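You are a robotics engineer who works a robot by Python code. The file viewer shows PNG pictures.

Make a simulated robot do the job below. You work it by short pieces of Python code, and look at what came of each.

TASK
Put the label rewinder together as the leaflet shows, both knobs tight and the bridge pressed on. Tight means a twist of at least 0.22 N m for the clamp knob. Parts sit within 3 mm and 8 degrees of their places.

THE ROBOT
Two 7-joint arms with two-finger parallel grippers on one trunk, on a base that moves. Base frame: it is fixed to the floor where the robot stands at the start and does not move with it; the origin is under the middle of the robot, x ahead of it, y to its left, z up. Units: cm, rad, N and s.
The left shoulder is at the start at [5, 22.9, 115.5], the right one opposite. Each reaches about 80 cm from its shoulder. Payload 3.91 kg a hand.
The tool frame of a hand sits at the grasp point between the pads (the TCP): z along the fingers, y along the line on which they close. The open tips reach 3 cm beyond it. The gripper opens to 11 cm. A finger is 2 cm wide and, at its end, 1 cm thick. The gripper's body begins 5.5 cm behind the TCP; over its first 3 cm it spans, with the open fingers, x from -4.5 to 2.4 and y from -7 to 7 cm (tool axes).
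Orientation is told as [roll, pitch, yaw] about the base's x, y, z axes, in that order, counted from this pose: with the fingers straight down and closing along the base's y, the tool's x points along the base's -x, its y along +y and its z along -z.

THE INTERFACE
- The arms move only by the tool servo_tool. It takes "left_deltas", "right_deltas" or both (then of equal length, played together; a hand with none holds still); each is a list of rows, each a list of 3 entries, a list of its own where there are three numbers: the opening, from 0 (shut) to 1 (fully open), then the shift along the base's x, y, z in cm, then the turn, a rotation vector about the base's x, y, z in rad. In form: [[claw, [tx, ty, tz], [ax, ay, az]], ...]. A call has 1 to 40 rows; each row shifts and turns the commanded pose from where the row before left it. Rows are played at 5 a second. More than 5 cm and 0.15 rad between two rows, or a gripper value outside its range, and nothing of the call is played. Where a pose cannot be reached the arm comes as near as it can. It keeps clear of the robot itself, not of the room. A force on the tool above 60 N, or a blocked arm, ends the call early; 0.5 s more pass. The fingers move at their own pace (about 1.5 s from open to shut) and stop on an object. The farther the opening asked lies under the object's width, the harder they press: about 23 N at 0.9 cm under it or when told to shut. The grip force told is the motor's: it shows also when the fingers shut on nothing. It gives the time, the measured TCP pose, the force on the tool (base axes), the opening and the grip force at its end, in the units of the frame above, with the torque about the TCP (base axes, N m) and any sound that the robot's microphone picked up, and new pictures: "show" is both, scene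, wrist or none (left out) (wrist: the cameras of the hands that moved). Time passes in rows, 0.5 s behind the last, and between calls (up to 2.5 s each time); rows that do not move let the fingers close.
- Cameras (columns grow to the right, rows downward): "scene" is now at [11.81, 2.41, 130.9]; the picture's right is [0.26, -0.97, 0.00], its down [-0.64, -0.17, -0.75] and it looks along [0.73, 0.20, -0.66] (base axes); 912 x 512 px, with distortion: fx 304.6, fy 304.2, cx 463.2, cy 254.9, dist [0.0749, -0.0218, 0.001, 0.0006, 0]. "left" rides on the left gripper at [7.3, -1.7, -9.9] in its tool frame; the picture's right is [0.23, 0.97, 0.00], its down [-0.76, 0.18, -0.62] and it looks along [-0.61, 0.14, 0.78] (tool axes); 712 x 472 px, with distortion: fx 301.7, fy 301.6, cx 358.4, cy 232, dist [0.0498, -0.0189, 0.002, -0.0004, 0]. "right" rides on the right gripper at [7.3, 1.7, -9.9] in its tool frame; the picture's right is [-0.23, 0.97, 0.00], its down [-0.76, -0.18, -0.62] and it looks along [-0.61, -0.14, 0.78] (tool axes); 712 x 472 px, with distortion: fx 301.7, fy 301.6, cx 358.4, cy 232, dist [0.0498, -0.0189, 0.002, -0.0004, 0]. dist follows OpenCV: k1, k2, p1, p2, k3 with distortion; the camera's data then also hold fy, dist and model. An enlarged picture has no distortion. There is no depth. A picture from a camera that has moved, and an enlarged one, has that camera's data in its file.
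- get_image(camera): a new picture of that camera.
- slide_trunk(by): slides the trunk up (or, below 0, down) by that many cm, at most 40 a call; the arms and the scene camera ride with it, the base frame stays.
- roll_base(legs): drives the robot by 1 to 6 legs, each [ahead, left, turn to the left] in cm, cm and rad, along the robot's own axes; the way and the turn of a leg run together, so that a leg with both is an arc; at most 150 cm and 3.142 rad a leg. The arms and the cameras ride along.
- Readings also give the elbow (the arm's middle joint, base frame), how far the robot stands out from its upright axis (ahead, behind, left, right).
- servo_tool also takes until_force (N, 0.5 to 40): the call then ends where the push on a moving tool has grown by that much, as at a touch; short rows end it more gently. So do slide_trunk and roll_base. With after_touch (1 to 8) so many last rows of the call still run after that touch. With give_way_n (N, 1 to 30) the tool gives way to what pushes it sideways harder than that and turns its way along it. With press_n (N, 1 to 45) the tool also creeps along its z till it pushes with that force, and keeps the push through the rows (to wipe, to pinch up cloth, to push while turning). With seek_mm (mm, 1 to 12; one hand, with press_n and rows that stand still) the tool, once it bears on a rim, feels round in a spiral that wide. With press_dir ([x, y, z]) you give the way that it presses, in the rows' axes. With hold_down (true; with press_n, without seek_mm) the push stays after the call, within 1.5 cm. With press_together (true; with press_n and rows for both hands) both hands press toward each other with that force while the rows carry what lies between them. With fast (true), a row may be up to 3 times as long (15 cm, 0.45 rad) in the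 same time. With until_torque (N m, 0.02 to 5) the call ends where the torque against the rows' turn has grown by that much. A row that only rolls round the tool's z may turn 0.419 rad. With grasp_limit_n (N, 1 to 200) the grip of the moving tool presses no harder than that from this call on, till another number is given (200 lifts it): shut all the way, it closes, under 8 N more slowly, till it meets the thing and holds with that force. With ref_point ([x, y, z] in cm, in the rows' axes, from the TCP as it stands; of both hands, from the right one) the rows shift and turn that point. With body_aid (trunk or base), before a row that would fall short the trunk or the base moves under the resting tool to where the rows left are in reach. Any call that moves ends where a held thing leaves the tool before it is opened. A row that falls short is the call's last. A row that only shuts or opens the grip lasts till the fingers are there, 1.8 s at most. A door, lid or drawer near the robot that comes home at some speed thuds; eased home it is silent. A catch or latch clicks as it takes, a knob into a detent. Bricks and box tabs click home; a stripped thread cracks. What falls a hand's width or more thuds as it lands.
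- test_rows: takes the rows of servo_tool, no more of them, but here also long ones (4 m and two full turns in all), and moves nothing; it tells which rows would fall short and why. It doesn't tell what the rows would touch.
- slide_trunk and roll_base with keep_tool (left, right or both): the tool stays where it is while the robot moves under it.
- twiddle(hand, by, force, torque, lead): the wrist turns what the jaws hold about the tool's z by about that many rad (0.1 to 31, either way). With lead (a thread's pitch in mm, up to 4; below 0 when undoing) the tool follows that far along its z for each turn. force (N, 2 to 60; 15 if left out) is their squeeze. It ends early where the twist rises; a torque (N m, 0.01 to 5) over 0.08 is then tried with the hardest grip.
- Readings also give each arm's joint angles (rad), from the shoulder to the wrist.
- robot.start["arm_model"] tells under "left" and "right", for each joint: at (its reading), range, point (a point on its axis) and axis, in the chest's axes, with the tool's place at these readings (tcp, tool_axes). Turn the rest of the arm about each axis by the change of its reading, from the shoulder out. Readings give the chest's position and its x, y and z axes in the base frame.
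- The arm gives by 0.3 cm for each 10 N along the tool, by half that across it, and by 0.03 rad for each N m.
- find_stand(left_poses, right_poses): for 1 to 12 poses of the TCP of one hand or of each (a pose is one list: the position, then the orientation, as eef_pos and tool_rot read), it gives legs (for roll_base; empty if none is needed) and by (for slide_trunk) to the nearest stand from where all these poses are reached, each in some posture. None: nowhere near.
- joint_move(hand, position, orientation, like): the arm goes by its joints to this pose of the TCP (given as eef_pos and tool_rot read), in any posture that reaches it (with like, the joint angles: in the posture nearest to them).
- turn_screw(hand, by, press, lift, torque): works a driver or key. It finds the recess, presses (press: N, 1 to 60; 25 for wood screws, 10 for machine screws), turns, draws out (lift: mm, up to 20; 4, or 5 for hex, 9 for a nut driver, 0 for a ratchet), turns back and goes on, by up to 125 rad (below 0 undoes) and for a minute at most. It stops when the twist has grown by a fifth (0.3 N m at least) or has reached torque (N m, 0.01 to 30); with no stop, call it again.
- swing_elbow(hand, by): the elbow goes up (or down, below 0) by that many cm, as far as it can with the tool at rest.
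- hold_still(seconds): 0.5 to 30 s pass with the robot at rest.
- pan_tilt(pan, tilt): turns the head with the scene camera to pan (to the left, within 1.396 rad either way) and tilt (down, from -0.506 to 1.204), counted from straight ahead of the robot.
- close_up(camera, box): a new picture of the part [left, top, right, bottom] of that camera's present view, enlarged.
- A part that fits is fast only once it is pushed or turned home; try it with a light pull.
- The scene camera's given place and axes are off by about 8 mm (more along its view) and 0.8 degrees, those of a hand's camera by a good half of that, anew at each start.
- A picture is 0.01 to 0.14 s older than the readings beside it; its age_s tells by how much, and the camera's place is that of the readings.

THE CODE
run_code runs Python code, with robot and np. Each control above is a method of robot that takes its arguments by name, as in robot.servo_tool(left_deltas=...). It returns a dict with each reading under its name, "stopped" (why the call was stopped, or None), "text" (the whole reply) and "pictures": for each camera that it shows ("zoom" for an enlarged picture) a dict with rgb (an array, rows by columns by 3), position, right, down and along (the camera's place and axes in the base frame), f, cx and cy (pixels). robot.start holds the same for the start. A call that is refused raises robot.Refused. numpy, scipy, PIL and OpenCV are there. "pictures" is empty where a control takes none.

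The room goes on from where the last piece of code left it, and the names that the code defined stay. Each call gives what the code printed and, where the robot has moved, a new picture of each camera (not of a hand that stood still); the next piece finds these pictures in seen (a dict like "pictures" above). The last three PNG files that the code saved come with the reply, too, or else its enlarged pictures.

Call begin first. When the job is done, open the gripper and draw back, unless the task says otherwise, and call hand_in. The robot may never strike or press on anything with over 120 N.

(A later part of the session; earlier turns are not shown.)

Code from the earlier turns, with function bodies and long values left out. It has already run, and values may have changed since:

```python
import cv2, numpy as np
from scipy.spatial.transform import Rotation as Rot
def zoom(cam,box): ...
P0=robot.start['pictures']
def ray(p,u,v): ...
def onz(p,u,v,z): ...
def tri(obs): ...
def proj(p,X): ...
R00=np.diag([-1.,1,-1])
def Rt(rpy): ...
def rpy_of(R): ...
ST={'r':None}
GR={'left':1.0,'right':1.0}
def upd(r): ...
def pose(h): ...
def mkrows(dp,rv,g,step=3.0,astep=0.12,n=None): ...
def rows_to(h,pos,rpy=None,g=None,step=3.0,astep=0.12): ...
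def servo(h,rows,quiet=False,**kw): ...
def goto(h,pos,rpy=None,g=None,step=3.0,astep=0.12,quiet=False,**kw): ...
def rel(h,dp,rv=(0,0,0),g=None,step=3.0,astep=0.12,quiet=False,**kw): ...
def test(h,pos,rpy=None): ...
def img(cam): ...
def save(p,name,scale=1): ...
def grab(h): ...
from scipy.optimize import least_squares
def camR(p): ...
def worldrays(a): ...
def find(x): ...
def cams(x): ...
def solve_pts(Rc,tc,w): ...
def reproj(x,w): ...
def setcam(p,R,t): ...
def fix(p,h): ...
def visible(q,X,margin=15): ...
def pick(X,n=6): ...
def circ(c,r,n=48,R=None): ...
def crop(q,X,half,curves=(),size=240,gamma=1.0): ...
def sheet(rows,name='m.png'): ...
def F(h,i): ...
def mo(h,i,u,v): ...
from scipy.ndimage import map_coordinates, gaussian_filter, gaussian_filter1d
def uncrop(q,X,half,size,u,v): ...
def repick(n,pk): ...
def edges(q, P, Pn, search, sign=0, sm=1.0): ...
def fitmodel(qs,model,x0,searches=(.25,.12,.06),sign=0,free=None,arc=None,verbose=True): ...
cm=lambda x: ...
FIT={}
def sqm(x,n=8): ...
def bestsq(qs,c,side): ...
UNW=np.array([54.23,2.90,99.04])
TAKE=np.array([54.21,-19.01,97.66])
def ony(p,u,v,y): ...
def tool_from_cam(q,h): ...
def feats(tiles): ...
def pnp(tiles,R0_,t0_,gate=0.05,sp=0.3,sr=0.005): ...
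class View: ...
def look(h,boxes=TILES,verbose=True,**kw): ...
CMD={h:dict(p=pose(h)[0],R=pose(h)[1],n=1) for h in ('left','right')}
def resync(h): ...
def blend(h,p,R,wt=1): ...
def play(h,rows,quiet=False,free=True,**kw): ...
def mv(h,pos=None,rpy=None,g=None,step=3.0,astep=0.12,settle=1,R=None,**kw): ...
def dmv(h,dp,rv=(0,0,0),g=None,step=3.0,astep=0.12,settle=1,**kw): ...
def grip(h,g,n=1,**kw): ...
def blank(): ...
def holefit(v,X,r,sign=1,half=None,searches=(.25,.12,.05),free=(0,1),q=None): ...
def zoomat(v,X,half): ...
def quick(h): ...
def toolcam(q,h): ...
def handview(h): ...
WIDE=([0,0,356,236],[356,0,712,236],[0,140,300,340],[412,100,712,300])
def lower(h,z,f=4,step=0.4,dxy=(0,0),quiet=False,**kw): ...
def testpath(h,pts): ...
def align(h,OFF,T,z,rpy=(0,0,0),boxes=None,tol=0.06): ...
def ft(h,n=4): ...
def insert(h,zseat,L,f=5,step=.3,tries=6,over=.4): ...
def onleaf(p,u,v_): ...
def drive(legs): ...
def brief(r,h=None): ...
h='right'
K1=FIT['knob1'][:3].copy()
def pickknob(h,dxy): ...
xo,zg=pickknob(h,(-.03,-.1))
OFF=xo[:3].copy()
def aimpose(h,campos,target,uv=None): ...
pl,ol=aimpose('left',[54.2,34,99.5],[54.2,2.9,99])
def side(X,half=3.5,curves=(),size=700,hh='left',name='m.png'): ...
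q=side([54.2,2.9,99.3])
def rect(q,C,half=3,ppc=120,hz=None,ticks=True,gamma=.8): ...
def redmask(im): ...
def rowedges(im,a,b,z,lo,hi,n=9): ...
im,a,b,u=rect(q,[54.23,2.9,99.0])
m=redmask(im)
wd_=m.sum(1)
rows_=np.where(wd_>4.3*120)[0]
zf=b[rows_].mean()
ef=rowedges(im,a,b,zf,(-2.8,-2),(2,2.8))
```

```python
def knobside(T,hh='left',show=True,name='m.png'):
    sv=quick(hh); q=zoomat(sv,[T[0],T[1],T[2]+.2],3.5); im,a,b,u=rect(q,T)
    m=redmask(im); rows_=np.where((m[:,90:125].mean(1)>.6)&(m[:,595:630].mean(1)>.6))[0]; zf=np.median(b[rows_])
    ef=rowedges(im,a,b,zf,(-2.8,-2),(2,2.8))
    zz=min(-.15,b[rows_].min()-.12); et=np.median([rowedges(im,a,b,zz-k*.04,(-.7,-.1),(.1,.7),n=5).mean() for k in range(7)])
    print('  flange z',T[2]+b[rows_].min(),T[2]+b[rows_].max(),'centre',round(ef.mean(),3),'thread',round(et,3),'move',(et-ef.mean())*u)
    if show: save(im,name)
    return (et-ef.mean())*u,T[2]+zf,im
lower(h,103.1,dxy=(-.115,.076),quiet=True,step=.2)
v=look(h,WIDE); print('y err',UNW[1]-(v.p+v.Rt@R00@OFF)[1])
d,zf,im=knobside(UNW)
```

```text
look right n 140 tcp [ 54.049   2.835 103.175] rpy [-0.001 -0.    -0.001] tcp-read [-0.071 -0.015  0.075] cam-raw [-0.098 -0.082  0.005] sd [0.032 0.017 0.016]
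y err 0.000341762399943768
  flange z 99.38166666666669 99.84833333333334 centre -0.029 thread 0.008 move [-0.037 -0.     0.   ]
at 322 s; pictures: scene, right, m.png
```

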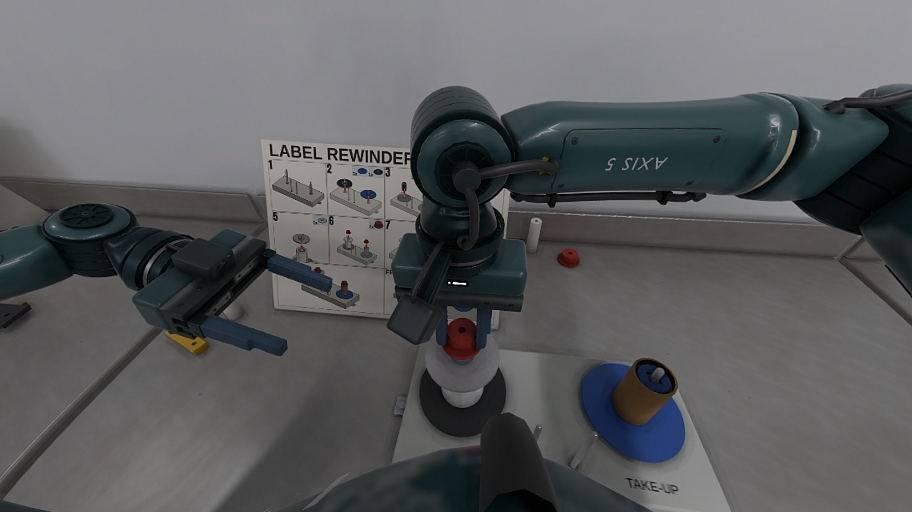

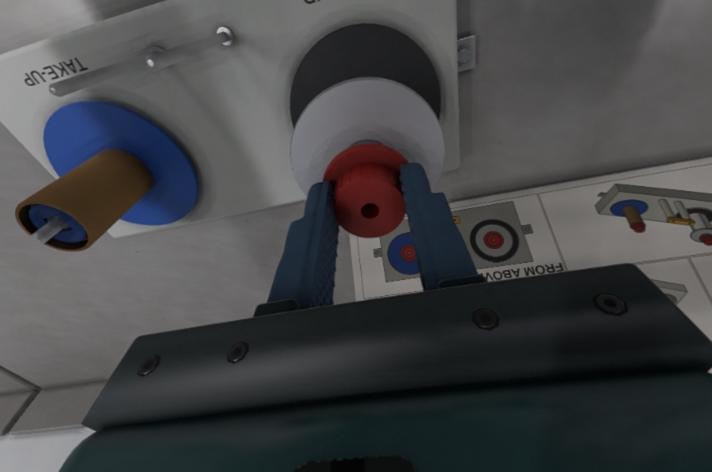

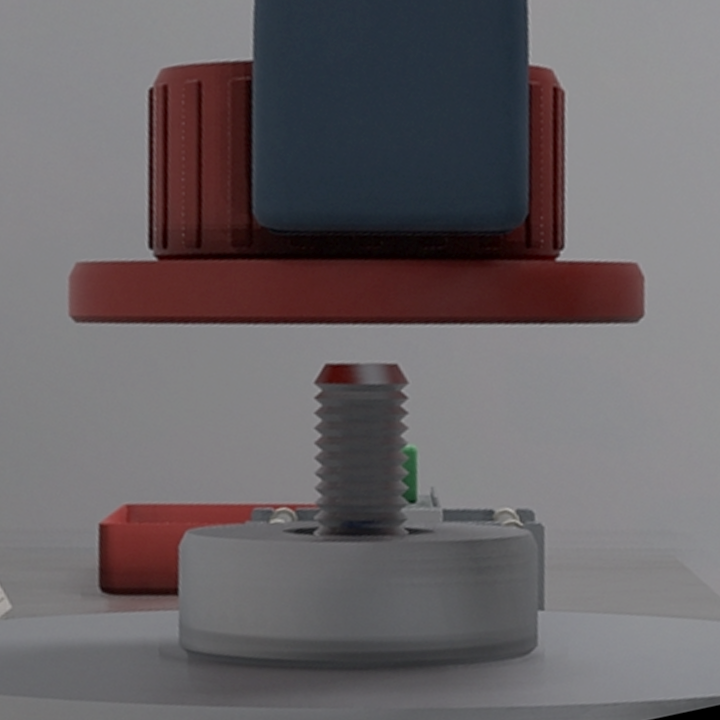

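```python
lower(h,102.9,dxy=(-.04,0),quiet=True,step=.1)
r=lower(h,102.0,f=3,step=.08)
d,zf,im=knobside(UNW); print(ft(h,2))
```

```text
right pos [53.92, 2.87, 101.94] rot [0.001, -0.002, 0.001] F [1.3, 0.6, -0.7] T [0.01, 0.01, 0.03] open 3.22 grip 23.3
  flange z 98.09000000000002 98.55666666666669 centre 0.012 thread 0.067 move [-0.054 -0.     0.   ]
(array([-0.905,  0.31 , -1.2  ]), array([-0.01,  0.  ,  0.  ]))
at 326 s; pictures: scene, right, m.png
```

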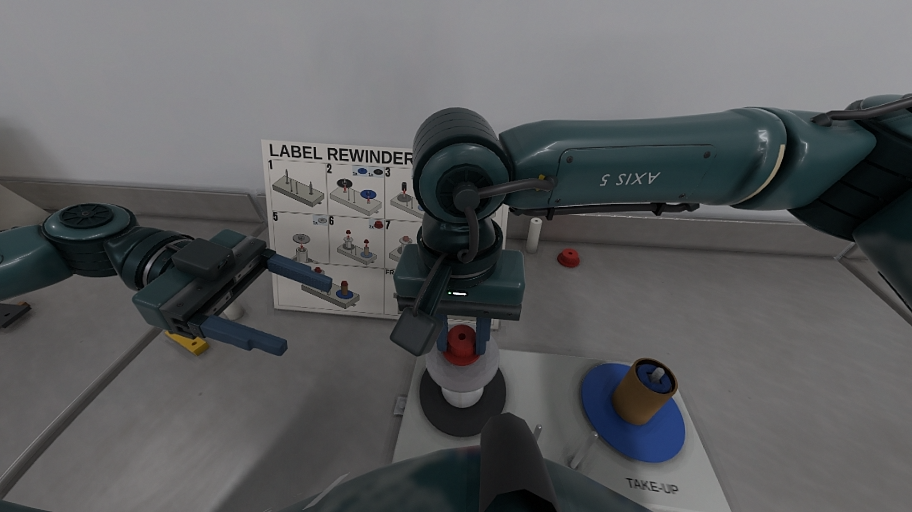

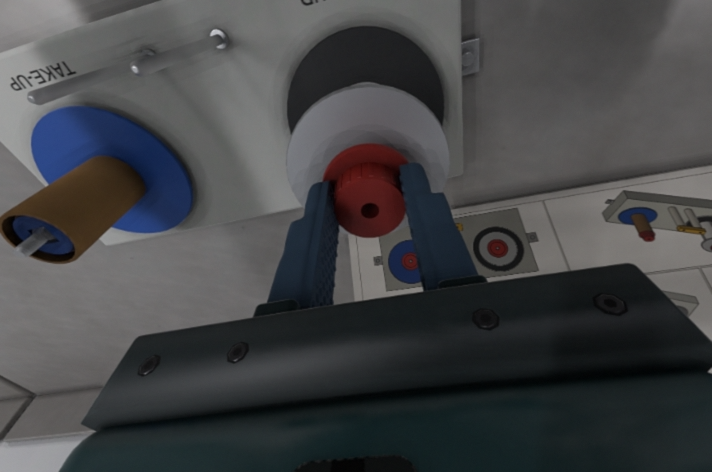

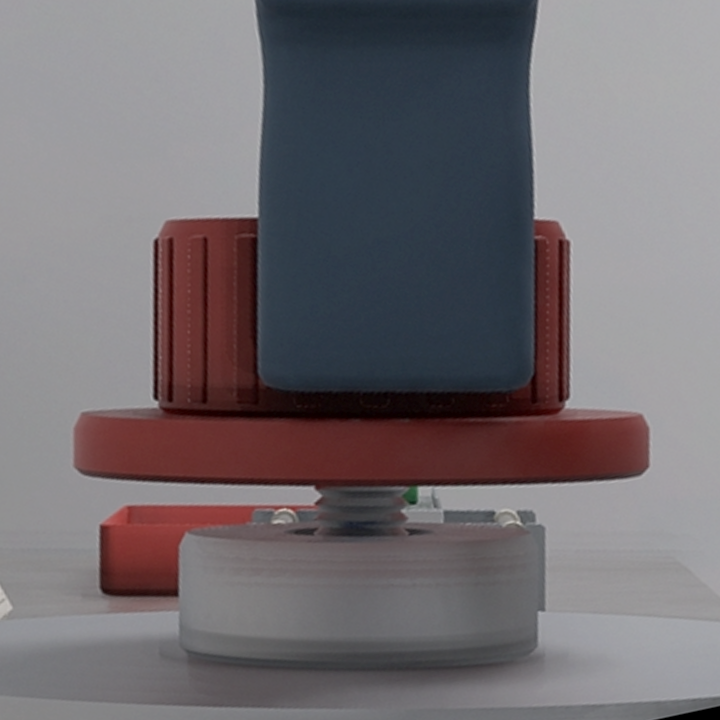

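```python
r=lower(h,101.3,f=3,step=.05)
d,zf,im=knobside(UNW); print(ft(h,2)); print(ST['r']['text'])
```

```text
right pos [53.92, 2.87, 101.94] rot [0.001, -0.002, 0.001] F [0.1, -0.5, -0.6] T [-0.02, 0.03, 0.03] open 3.22 grip 23.0
  >> stopped in row 4 (right hand): the force on the tool changed by as much as was asked; the commanded pose now lies on the row's line, as far along as the tool got
  flange z 98.09000000000002 98.55666666666669 centre 0.012 thread 0.067 move [-0.054 -0.     0.   ]
(array([ 0.13 , -0.07 , -0.035]), array([0.   , 0.025, 0.02 ]))
time_s: 328.5
left_eef_pos: [54.84, 23.2, 102.98]
left_tool_rot: [0.002, -1.226, -1.673]
left_wrist_force: [0.0, 0.1, 0.6]
left_mean force: [-0.56, -0.17, 0.06]
left_ft_torque: [-0.01, -0.02, -0.02]
left_opening: 7.73
left_grip_force: 0.0
left_joint angles: [1.587, 1.587, -1.792, 2.086, 2.738, -1.127, -1.611]
left_elbow: [29.92, 53.5, 114.75]
right_eef_pos: [53.92, 2.87, 101.94]
right_tool_rot: [0.001, -0.002, 0.001]
right_wrist_force: [0.1, -0.2, 0.6]
right_mean force: [-0.04, -0.02, -0.05]
right_ft_torque: [0.01, 0.03, 0.03]
right_opening: 3.22
right_grip_force: 22.3
right_joint angles: [1.695, 0.173, -1.494, 1.967, -1.421, 1.614, -1.342]
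right_elbow: [59.13, -26.78, 119.27]
trunk travel left (down, up): [-37.4, 12.9]
robot x, y, heading: [23.55, -0.53, -0.004]
stands out: [41.5, 29.5, 59.9, 31.8]
chest position: [23.3, -0.29, 115.44]
chest axes: [[1.0, -0.0031, 0.0], [0.0031, 1.0, 0.0], [0.0, 0.0, 1.0]]
head pan, tilt: [0.098, 0.719]
stops so far: 1
at 329 s; pictures: scene, m.png
```

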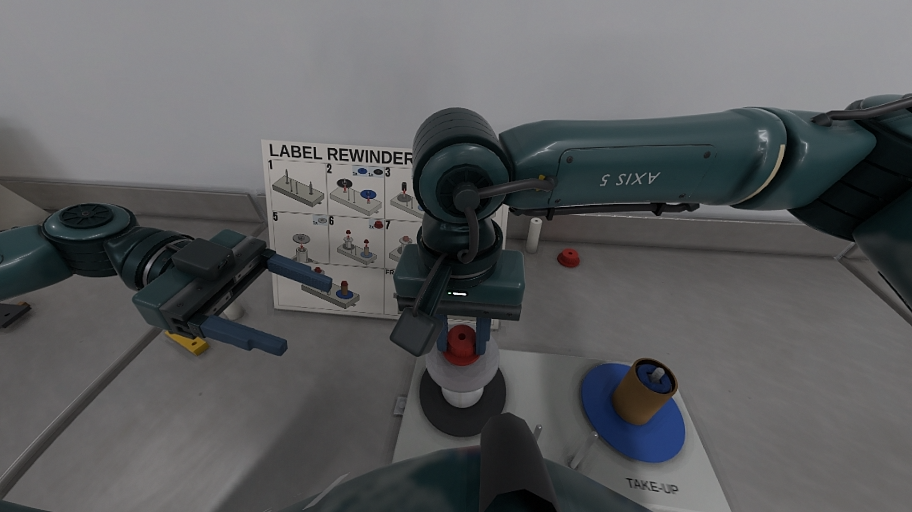

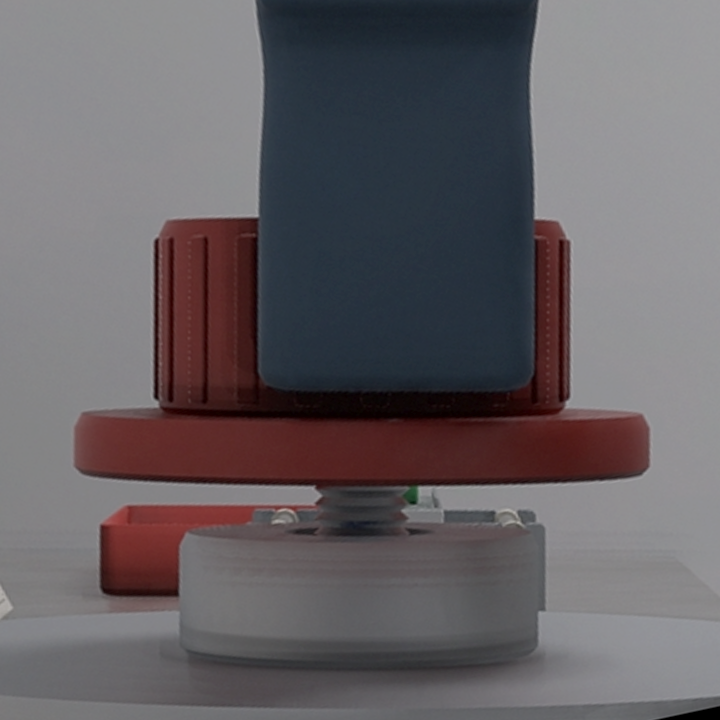

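```python
grip(h,.38,n=2,quiet=True)
dmv(h,[.27,0,0.0],step=.15)
d,zf,im=knobside(UNW)
a_=np.arange(-3,3,1/120); b_=np.arange(3,-3,-1/120); fe=rowedges(im,a_,b_,1.8,(-1.6,-.6),(.6,1.6)); print('finger centre',fe,fe.mean())
hv=handview(h); xo,q=holefit(hv,[-.12,0.06,-1.55],.42,free=(0,1,3),half=3)
```

```text
right pos [54.28, 2.94, 101.93] rot [0.001, 0.0, 0.001] F [0.1, -0.3, 0.8] T [0.0, 0.02, 0.04] open 4.23 grip 0.1
  flange z 98.09833333333336 98.56500000000001 centre 0.004 thread 0.042 move [-0.037 -0.     0.   ]
finger centre [-1.2    1.108] -0.04583333333334405
   fit [-0.191  0.027 -1.55   0.425] mad 0.000 n 48
at 330 s; pictures: scene, right, m.png
```

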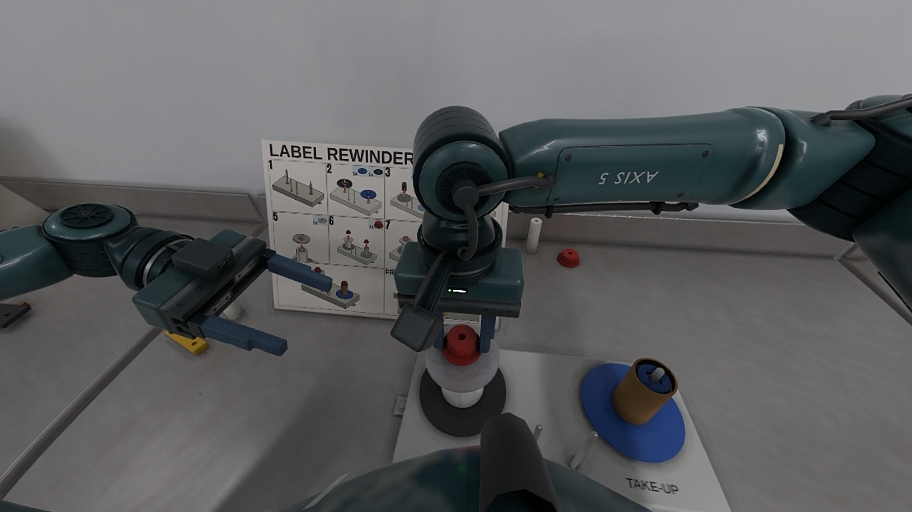

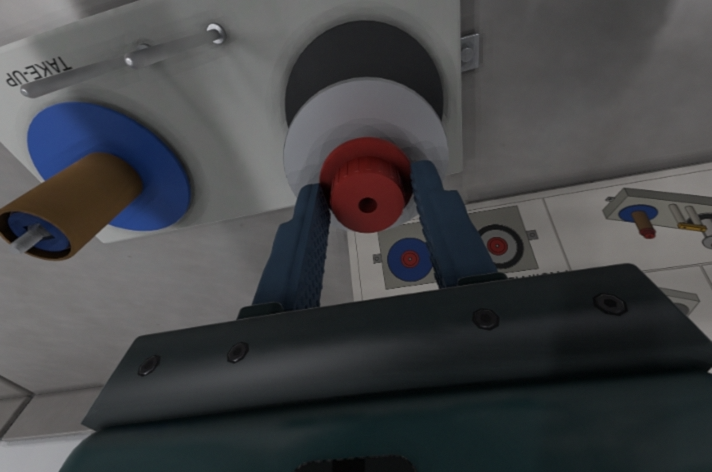

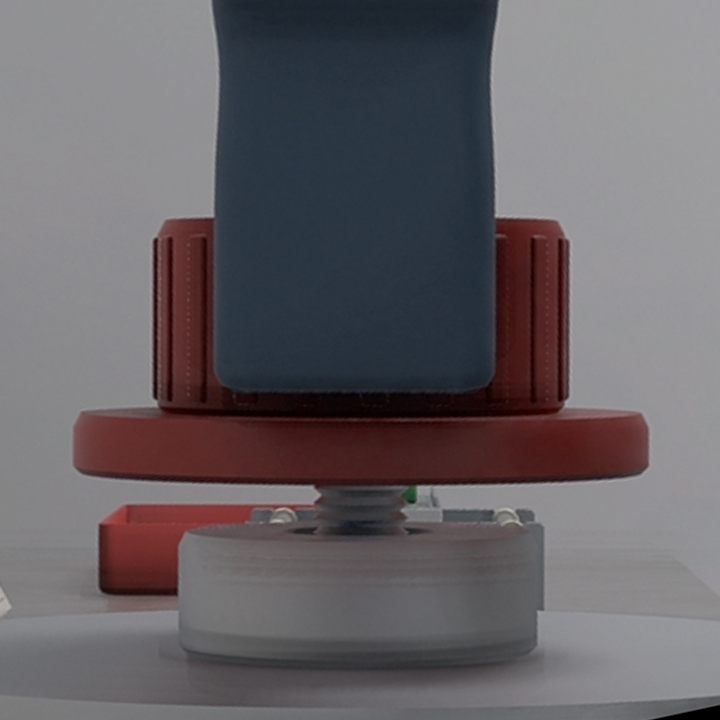

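```python
def roll(h,ang,dz=0,dxy=(0,0),per=.3,g=None,**kw):
    n=int(np.ceil(abs(ang)/per)); rows=[[float(GR[h] if g is None else g),[0,0,dz/n],[0,0,ang/n]] for i in range(n)]
    return play(h,rows,free=False,**kw)
dmv(h,[-.05,-.04,0],quiet=True,free=False)
roll(h,1.3,quiet=True); grip(h,0,n=2); print(ft(h,2), ST['r']['right_joint angles'])
dmv(h,[0,0,-.08],quiet=True,free=False)
r=roll(h,-4.4,dz=-.125*4.4/6.283,until_torque=.12); print(ft(h,2), ST['r']['right_joint angles'])
d,zf,im=knobside(UNW)
```

```text
right pos [54.28, 2.64, 101.89] rot [0.0, -0.002, 1.304] F [1.3, -0.4, 1.1] T [-0.01, -0.02, -0.02] open 3.13 grip 23.2
(array([ 1.36 , -0.605, -0.055]), array([-0.02 , -0.045, -0.005])) [1.63, 0.173, -1.438, 1.963, -1.461, 1.677, -2.648]
right pos [54.47, 2.88, 101.87] rot [-0.003, 0.004, -3.105] F [3.7, 1.3, 3.2] T [-0.04, -0.12, 0.01] open 3.12 grip 22.7
(array([3.715, 0.6  , 2.76 ]), array([-0.015, -0.13 ,  0.   ])) [1.883, 0.176, -1.662, 1.962, -1.3, 1.422, 1.712]
  flange z 98.00666666666669 98.47333333333336 centre 0.012 thread 0.046 move [-0.033 -0.     0.   ]
at 339 s; pictures: scene, right, m.png
```

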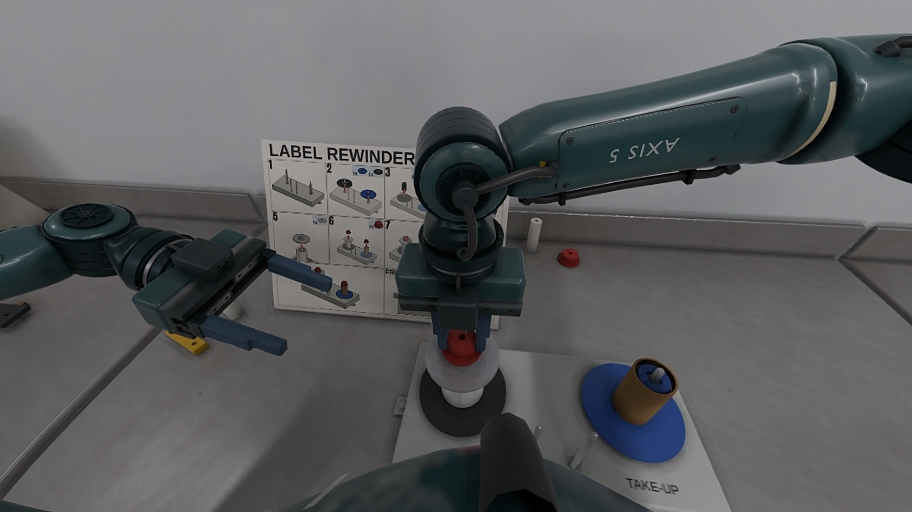

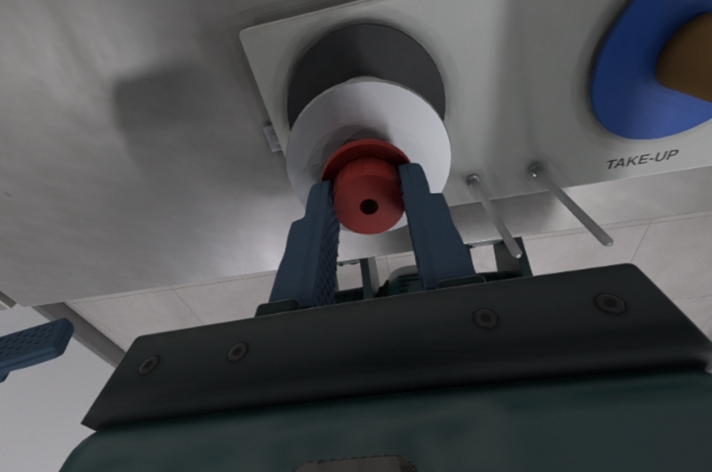

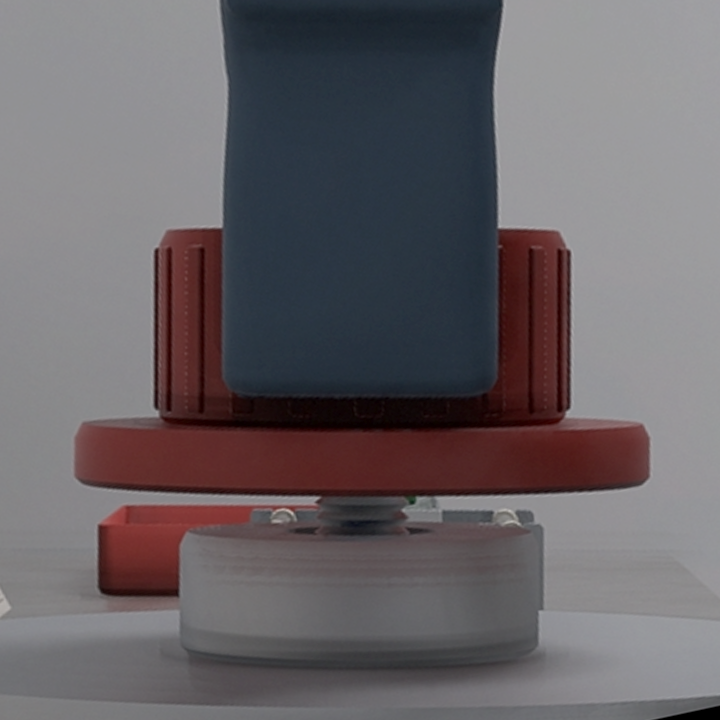

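```python
def stroke(h,T,back,fwd=4.4,tq=.12,view=True):
    grip(h,.38,n=1,quiet=True)
    roll(h,back,per=.4,quiet=True); grip(h,0,n=2,quiet=True)
    y0=pose(h)[1]; j0=ST['r'][h+'_joint angles'][6]
    r=roll(h,-fwd,dz=-.125*fwd/6.283,per=.25,until_torque=tq,quiet=True)
    Fm,Tm=ft(h,2); print('F',Fm,'T',Tm,'rot',r[h+'_tool_rot'],'j7',j0,r[h+'_joint angles'][6])
    if view: knobside(T)
    return r
for i in range(5):
    r=stroke(h,UNW,4.4)
    if r['stopped']: break
```

```text
F [4.075 1.51  0.185] T [-0.005 -0.02   0.025] rot [-0.001, 0.004, -3.107] j7 -2.644 1.717
  flange z 97.91500000000002 98.37333333333335 centre 0.012 thread 0.033 move [-0.021 -0.     0.   ]
F [2.975 0.555 0.285] T [-0.01  -0.085  0.02 ] rot [-0.001, 0.003, -3.103] j7 -2.641 1.719
  flange z 97.82333333333335 98.29000000000002 centre 0.017 thread 0.058 move [-0.042 -0.     0.   ]
F [4.12  1.21  0.055] T [-0.075 -0.03   0.035] rot [0.0, 0.002, -3.105] j7 -2.644 1.717
  flange z 97.73166666666668 98.19833333333335 centre 0.008 thread -0.075 move [ 0.083  0.    -0.   ]
F [3.065 0.295 0.195] T [ 0.04  -0.035  0.015] rot [-0.003, -0.002, -3.103] j7 -2.635 1.714
  flange z 97.64833333333335 98.10666666666668 centre 0.012 thread -0.063 move [ 0.075  0.    -0.   ]
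right pos [54.4, 2.95, 101.72] rot [0.001, 0.006, -1.922] F [0.2, -1.2, 0.3] T [-0.03, 0.07, -0.15] open 3.09 grip 22.9
  >> stopped in row 15 (right hand): the torque grew by the amount asked; the commanded pose is now the measured one
F [-0.92  -1.365 -0.185] T [-0.035  0.01  -0.11 ] rot [0.001, 0.006, -1.922] j7 -2.641 0.557
  flange z 97.59000000000002 98.04000000000002 centre 0.004 thread -0.029 move [ 0.033  0.    -0.   ]
at 384 s; pictures: scene, right, m.png
```

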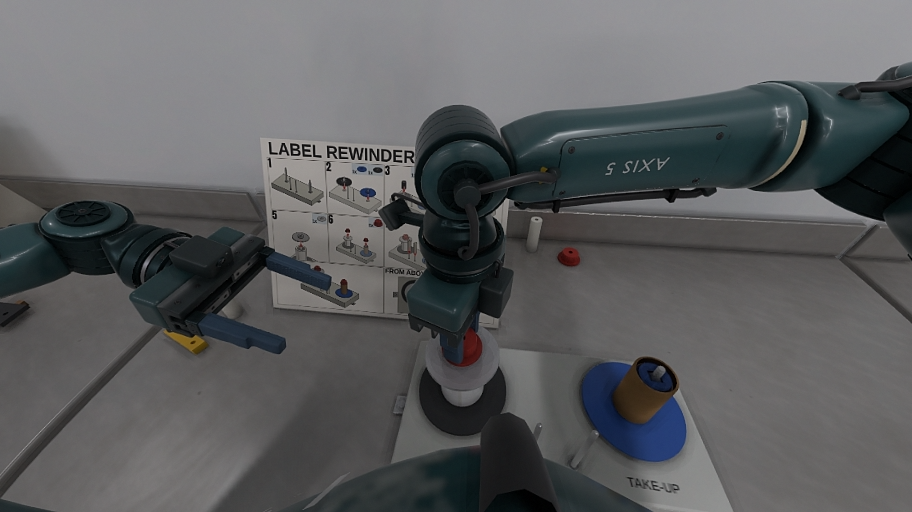

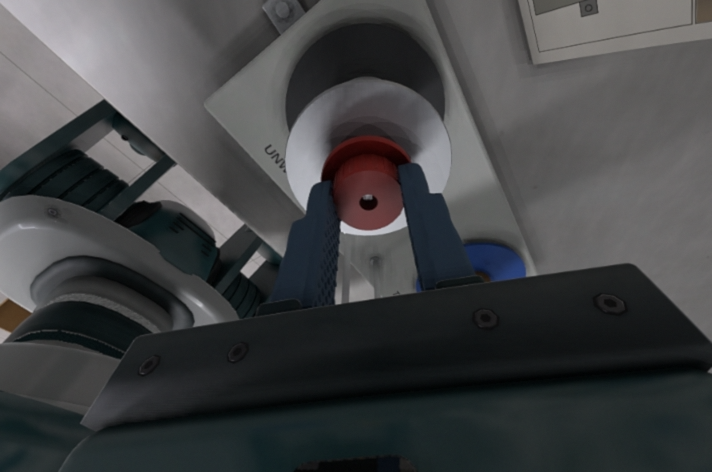

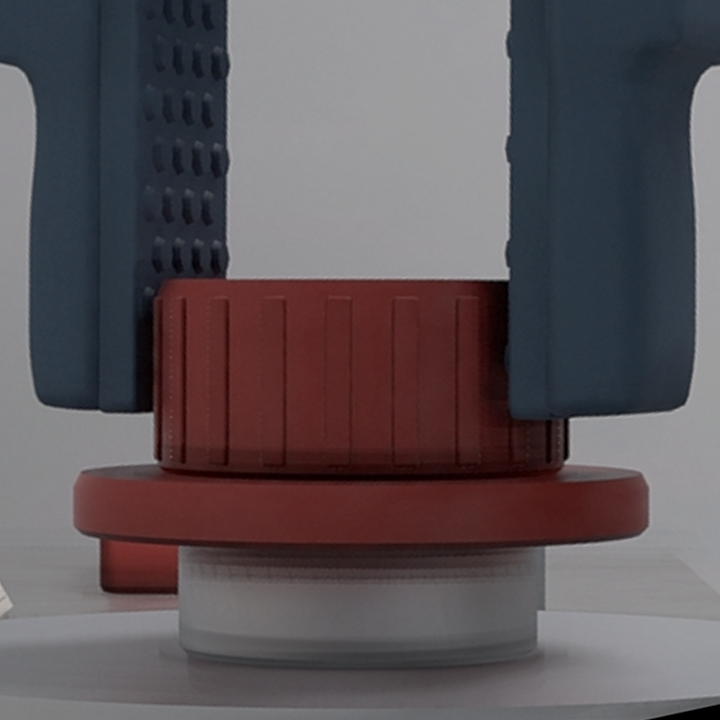

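```python
grip(h,.38,n=1,quiet=True); dmv(h,[0,0,-.22],quiet=True,free=False); T0=ft(h,6)[1]; print('zero',T0)
grip(h,0,n=2,quiet=True); print('closed',ft(h,3))
def tighten(h,T0,goal=.31,step=.03,nmax=40):
    tot=0
    for i in range(nmax):
        r=play(h,[[0.,[0,0,0],[0,0,-step]],[0.,[0,0,0],[0,0,0]]],quiet=True,free=False); tot+=step
        Fm,Tm=ft(h,3); tz=Tm[2]-T0[2]
        extra=[l for l in r['text'].split('\n') if 'sound' in l or 'heard' in l or 'crack' in l]
        print('%.2f Tz %.3f yaw %.3f'%(tot,tz,ST['r'][h+'_tool_rot'][2]),Fm,extra)
        if tz>=goal or extra or r['stopped']: break
    return tz
tz=tighten(h,T0,nmax=14)
```

```text
zero [0.007 0.003 0.008]
closed (array([-0.05 , -0.133,  0.21 ]), array([-0.003, -0.017,  0.007]))
0.03 Tz 0.118 yaw -1.936 [ 0.22 -0.13  0.12] []
0.06 Tz 0.118 yaw -1.970 [0.287 0.12  0.033] []
0.09 Tz 0.102 yaw -2.000 [ 0.427 -0.09   0.24 ] []
0.12 Tz 0.115 yaw -2.032 [0.377 0.13  0.103] []
0.15 Tz 0.118 yaw -2.062 [ 0.017 -0.067 -0.047] []
0.18 Tz 0.142 yaw -2.092 [ 0.187 -0.097 -0.027] []
0.21 Tz 0.148 yaw -2.120 [ 0.103 -0.187  0.047] []
0.24 Tz 0.155 yaw -2.149 [0.27  0.017 0.047] []
0.27 Tz 0.145 yaw -2.180 [-0.023 -0.193  0.23 ] []
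0.30 Tz 0.148 yaw -2.211 [0.22  0.09  0.317] []
0.33 Tz 0.185 yaw -2.239 [ 0.023 -0.31   0.067] []
0.36 Tz 0.178 yaw -2.269 [ 0.19  -0.057  0.05 ] []
0.39 Tz 0.155 yaw -2.300 [ 0.25   0.187 -0.07 ] []
0.42 Tz 0.162 yaw -2.328 [ 0.36  -0.143 -0.083] []
at 419 s; pictures: scene, right
```

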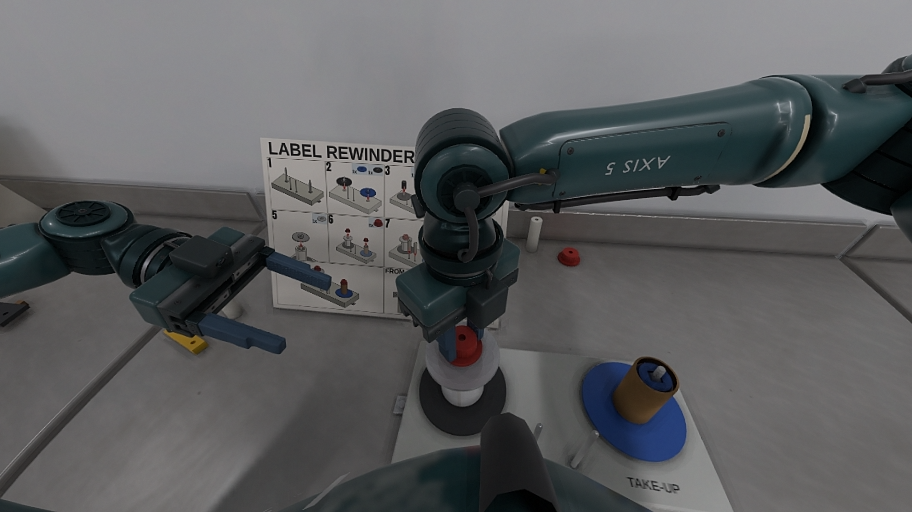

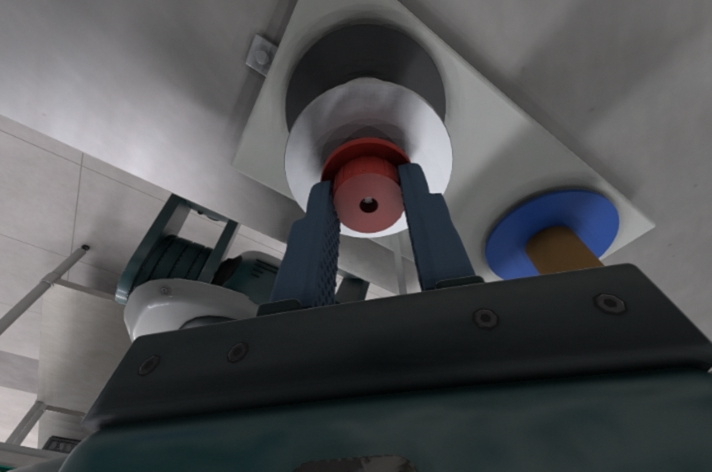

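```python
tz=tighten(h,T0,goal=.305,step=.08,nmax=16)
print(ft(h,8)); print(ST['r']['right_joint angles'])
d,zf,im=knobside(UNW)
```

```text
0.08 Tz 0.158 yaw -2.407 [0.29  0.157 0.04 ] []
0.16 Tz 0.188 yaw -2.488 [ 0.36  -0.057 -0.023] []
0.24 Tz 0.202 yaw -2.569 [ 0.377  0.04  -0.043] []
0.32 Tz 0.188 yaw -2.646 [ 0.25  -0.147  0.01 ] []
0.40 Tz 0.225 yaw -2.728 [ 0.257  0.083 -0.043] []
0.48 Tz 0.225 yaw -2.808 [ 0.257 -0.063  0.113] []
0.56 Tz 0.295 yaw -2.887 [ 0.293 -0.167 -0.073] []
0.64 Tz 0.242 yaw -2.969 [ 0.607 -0.08   0.093] []
0.72 Tz 0.258 yaw -3.045 [ 0.417 -0.01   0.103] []
0.80 Tz 0.258 yaw -3.126 [ 0.163 -0.127  0.207] []
0.88 Tz 0.292 yaw 3.075 [ 0.227 -0.153  0.097] []
0.96 Tz 0.272 yaw 2.996 [ 0.127 -0.24   0.05 ] []
1.04 Tz 0.332 yaw 2.918 [0.063 0.01  0.08 ] []
(array([-0.   ,  0.031,  0.05 ]), array([ 0.004, -0.019,  0.142]))
[1.869, 0.171, -1.653, 1.963, -1.314, 1.436, 1.986]
  flange z 97.56500000000003 98.0316666666667 centre 0.012 thread 0.008 move [ 0.004  0.    -0.   ]
at 449 s; pictures: scene, right, m.png
```

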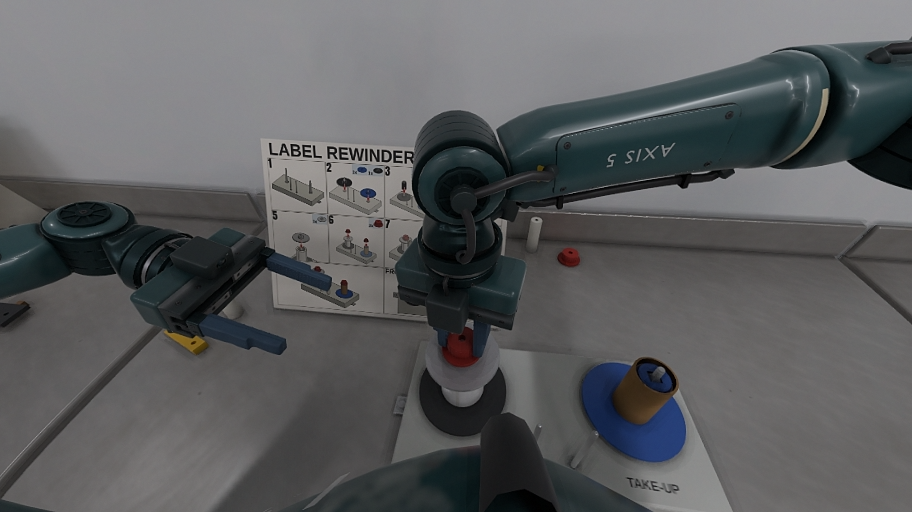

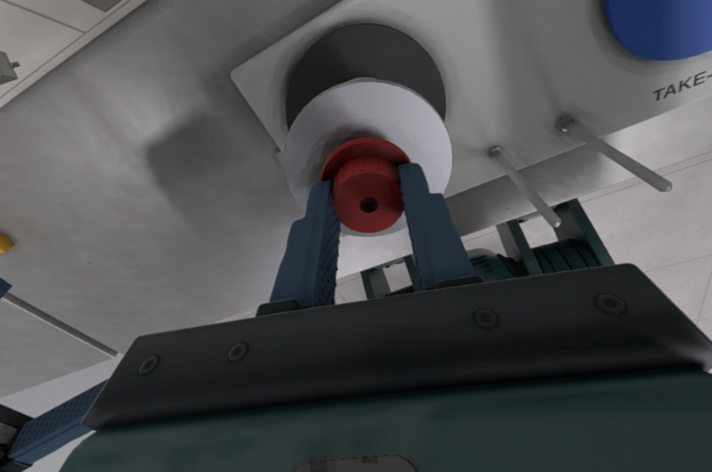

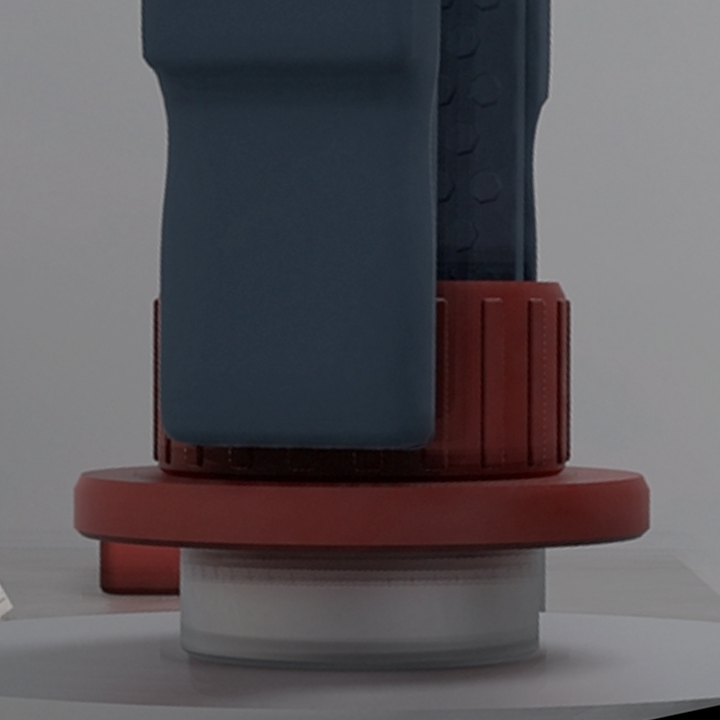

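```python
def series(h,n):
    out=[]
    for i in range(n):
        r=upd(robot.hold_still(seconds=.5)); out.append(r[h+'_ft_torque'][2])
        ex=[k for k in r if k not in KEYS]
        if ex: print({k:r[k] for k in ex})
    return out
KEYS=set(ST['r'].keys()); print(KEYS)
print(series(h,4))
r=play(h,[[0.,[0,0,0],[0,0,-.05]]],quiet=True,free=False); print(r['right_ft_torque'],[k for k in r if k not in KEYS]); print(series(h,10))
```

```text
{'left_tool_rot', 'stops so far', 'text', 'left_wrist_force', 'left_joint angles', 'right_ft_torque', 'left_eef_pos', 'left_ft_torque', 'head pan, tilt', 'right_elbow', 'trunk travel left (down, up)', 'left_opening', 'stopped', 'left_elbow', 'right_joint angles', 'chest axes', 'left_mean force', 'right_eef_pos', 'right_opening', 'chest position', 'right_wrist_force', 'right_mean force', 'pictures', 'robot x, y, heading', 'left_grip_force', 'time_s', 'right_grip_force', 'stands out', 'right_tool_rot'}
[0.13, 0.15, 0.12, 0.15]
[0.0, 0.02, 0.63] ["right joints allow a turn about the tool's z of"]
[0.41, 0.33, 0.3, 0.17, 0.14, 0.11, 0.14, 0.11, 0.11, 0.14]
at 457 s; pictures: scene, right
```

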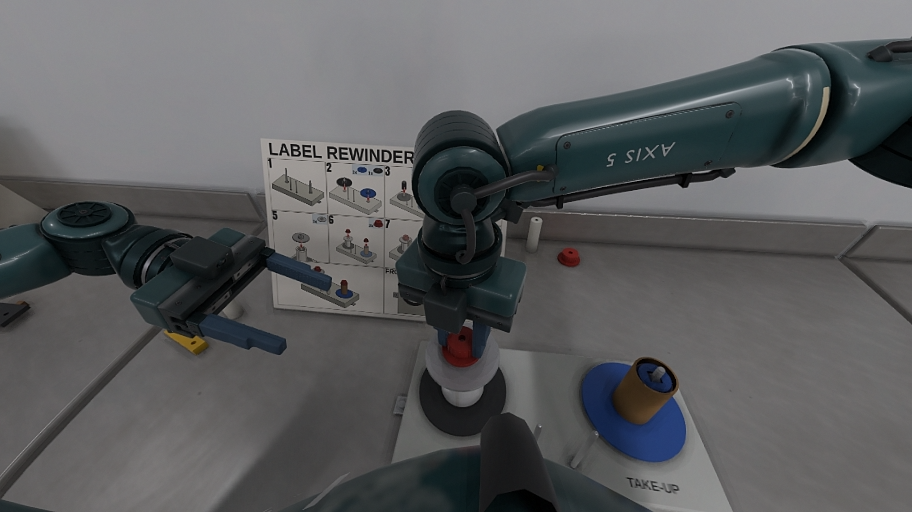

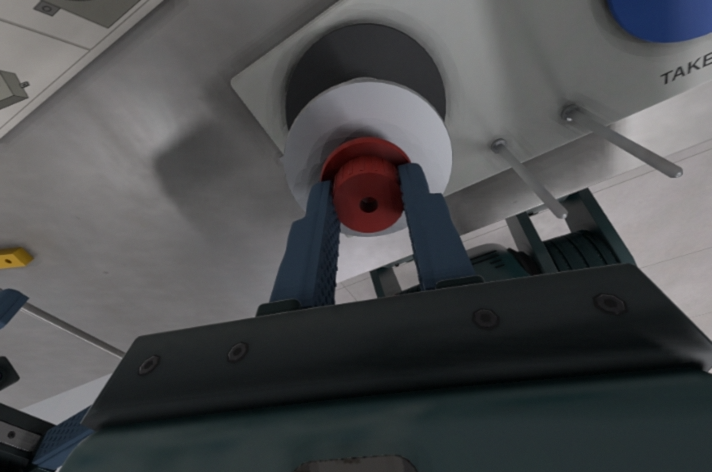

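```python
grip(h,.42,n=2,quiet=True); resync(h)
dmv(h,[0,0,6],quiet=True)
yaw=ST['r']['right_tool_rot'][2]; roll(h,2*np.pi-yaw,per=.4); resync(h); print(ST['r']['right_joint angles'])
mv(h,[58,-8,107],[0,0,0],quiet=True); v=look(h)
if v.n>30: blend(h,v.p,v.Rt,3)
mv(h,[72,-18,104],[0,0,0],g=.42,quiet=True); mv(h,[84,-17.5,97.5],quiet=True)
v=quick(h); k1,q1=holefit(v,K1,.42,free=(0,1,3),half=3); w2,q2=holefit(v,FIT['wr2'],.33,free=(0,1,3),half=3)
sheet([[crop(q1,k1[:3],3,[cm(k1)],size=400),crop(q2,w2[:3],3,[cm(w2)],size=400)]])
```

```text
right pos [54.31, 2.91, 107.69] rot [0.002, 0.002, 0.004] F [0.2, -0.3, -0.4] T [-0.01, -0.01, 0.0] open 4.59 grip 0.1
[1.754, 0.161, -1.36, 1.901, -1.316, 1.731, -1.368]
look right n 112 tcp [ 57.947  -8.031 106.834] rpy [-0.002  0.002 -0.007] tcp-read [-0.113 -0.161  0.044] cam-raw [-0.026 -0.035  0.089] sd [0.051 0.022 0.032]
   fit [ 87.229 -17.282  85.669   0.423] mad 0.001 n 48
   fit [89.775 -9.411 91.93   0.326] mad 0.000 n 48
at 466 s; pictures: scene, right, m.png
```

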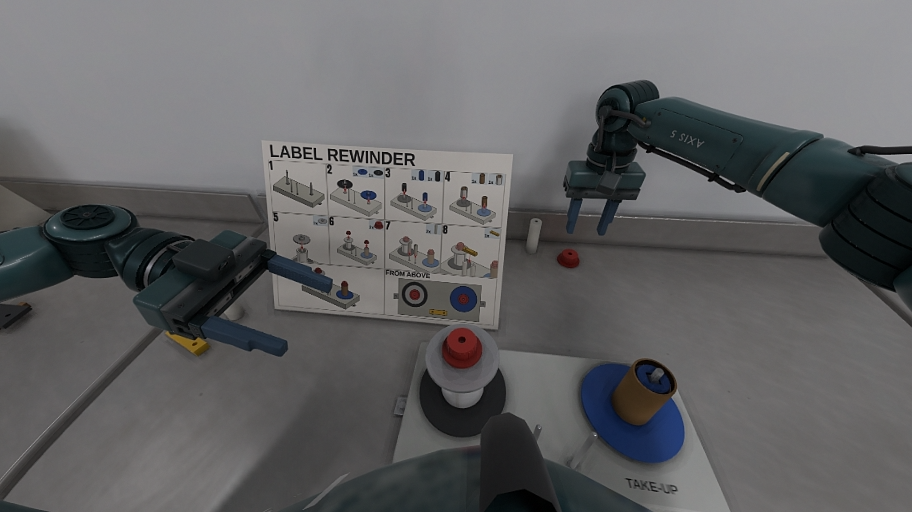

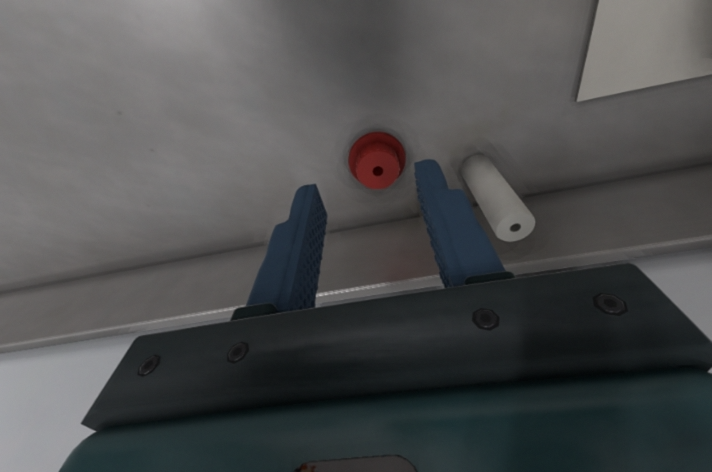

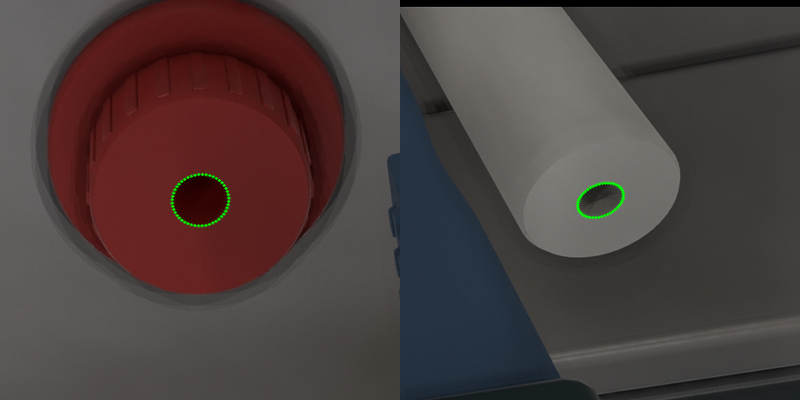

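```python
r=mv(h,[87.3,-17.3,90],[0,0,0],step=.8,until_force=5,settle=0); print(ST['r']['right_joint angles'])
v=quick(h); k1,q1=holefit(v,K1,.42,free=(0,1,3),half=3)
zrel=85.67-(v.p[2]+v.read[0][2]+2*CMD[h]['p'][2])/4
hv=handview(h); xo,q=holefit(hv,[*(k1[:2]-v.p[:2]),zrel],.42,free=(0,1,3),half=3)
dxy=xo[:2]-[-.14,.065]; print(dxy)
if np.linalg.norm(dxy)<.5: xo,zg=pickknob(h,dxy)
```

```text
right pos [87.38, -17.33, 89.84] rot [-0.002, 0.008, 0.002] F [-0.1, -0.2, 0.9] T [0.01, -0.02, -0.02] open 4.59 grip 0.0
[1.454, 0.157, -1.543, 0.527, -1.637, 1.482, -2.773]
   fit [ 87.248 -17.322  85.669   0.425] mad 0.000 n 48
   fit [ 0.038  0.126 -4.249  0.427] mad 0.001 n 48
[0.178 0.061]
right pos [87.41, -17.28, 87.06] rot [-0.001, -0.004, 0.001] F [-0.5, 0.5, 0.5] T [0.02, 0.01, -0.02] open 4.28 grip 0.2
  >> stopped in row 12 (right hand): the force on the tool changed by as much as was asked; the commanded pose now lies on the row's line, as far along as the tool got
right pos [87.41, -17.14, 87.09] rot [0.0, 0.003, 0.002] F [-0.5, 0.9, 0.2] T [0.0, 0.0, -0.01] open 3.24 grip 23.0
right pos [87.36, -17.16, 92.19] rot [0.0, 0.003, 0.002] F [1.3, -0.3, -0.7] T [0.01, 0.01, 0.01] open 3.24 grip 23.1
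   fit [-0.145  0.068 -1.515  0.424] mad 0.000 n 48
zg 87.185
at 477 s; pictures: scene, right, m.png
```

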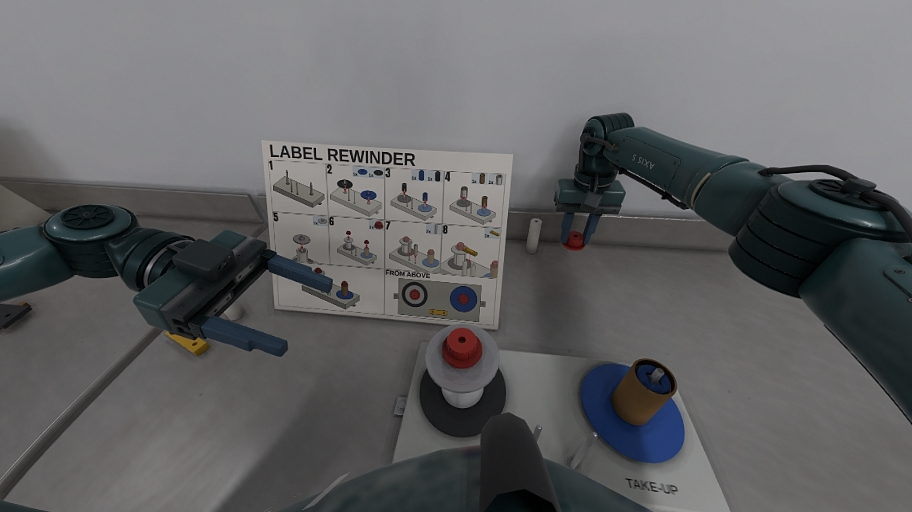

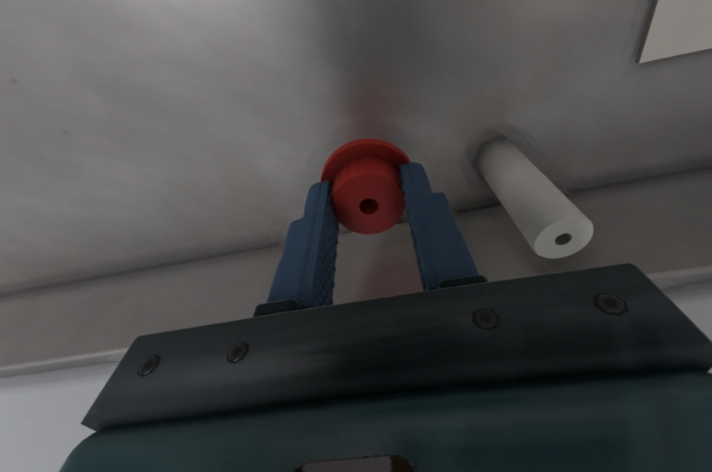

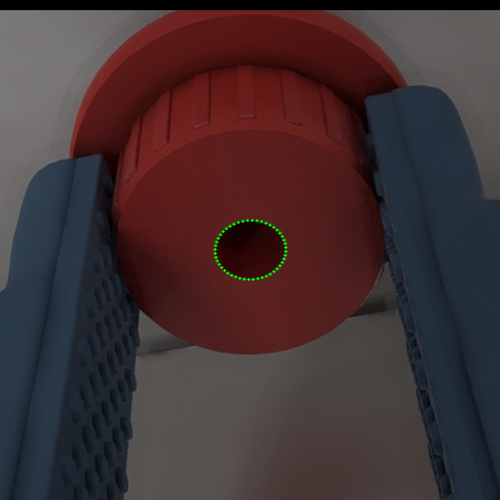

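```python
OFF=np.array([0.0,.065,-1.515])
mv(h,[80,-19,100],quiet=True); mv(h,[68,-19,105],quiet=True); mv(h,[54.2,-19.05,105],quiet=True)
v,e=align(h,OFF,TAKE,102.2)
pl,ol=aimpose('left',[63,25,98.8],[54.2,-19,97.7]); print(pl,ol)
if testpath('left',[(pl,ol)]):
    mv('left',pl,ol,step=1.5); d,zf,im=knobside(TAKE)
```

```text
look right n 25 tcp [ 54.281 -19.043 102.125] rpy [-0.004  0.003  0.001] tcp-read [ 0.101  0.127 -0.055] cam-raw [-0.005  0.088  0.145] sd [0.06  0.066 0.05 ]
  err to target [-0.007  0.031] cmd [ 54.207 -19.086 102.198]
[ 61.591  14.154 102.117] [ 0.    -1.216 -1.869]
1 rows: every row is in reach
left pos [61.45, 14.17, 102.14] rot [0.002, -1.215, -1.871] F [0.4, -0.1, -0.3] T [0.01, 0.0, -0.02] open 7.73 grip 0.0
  flange z 98.37666666666667 98.83500000000001 centre -0.042 thread -0.013 move [-0.029  0.006  0.   ]
at 485 s; pictures: scene, right, left, m.png
```

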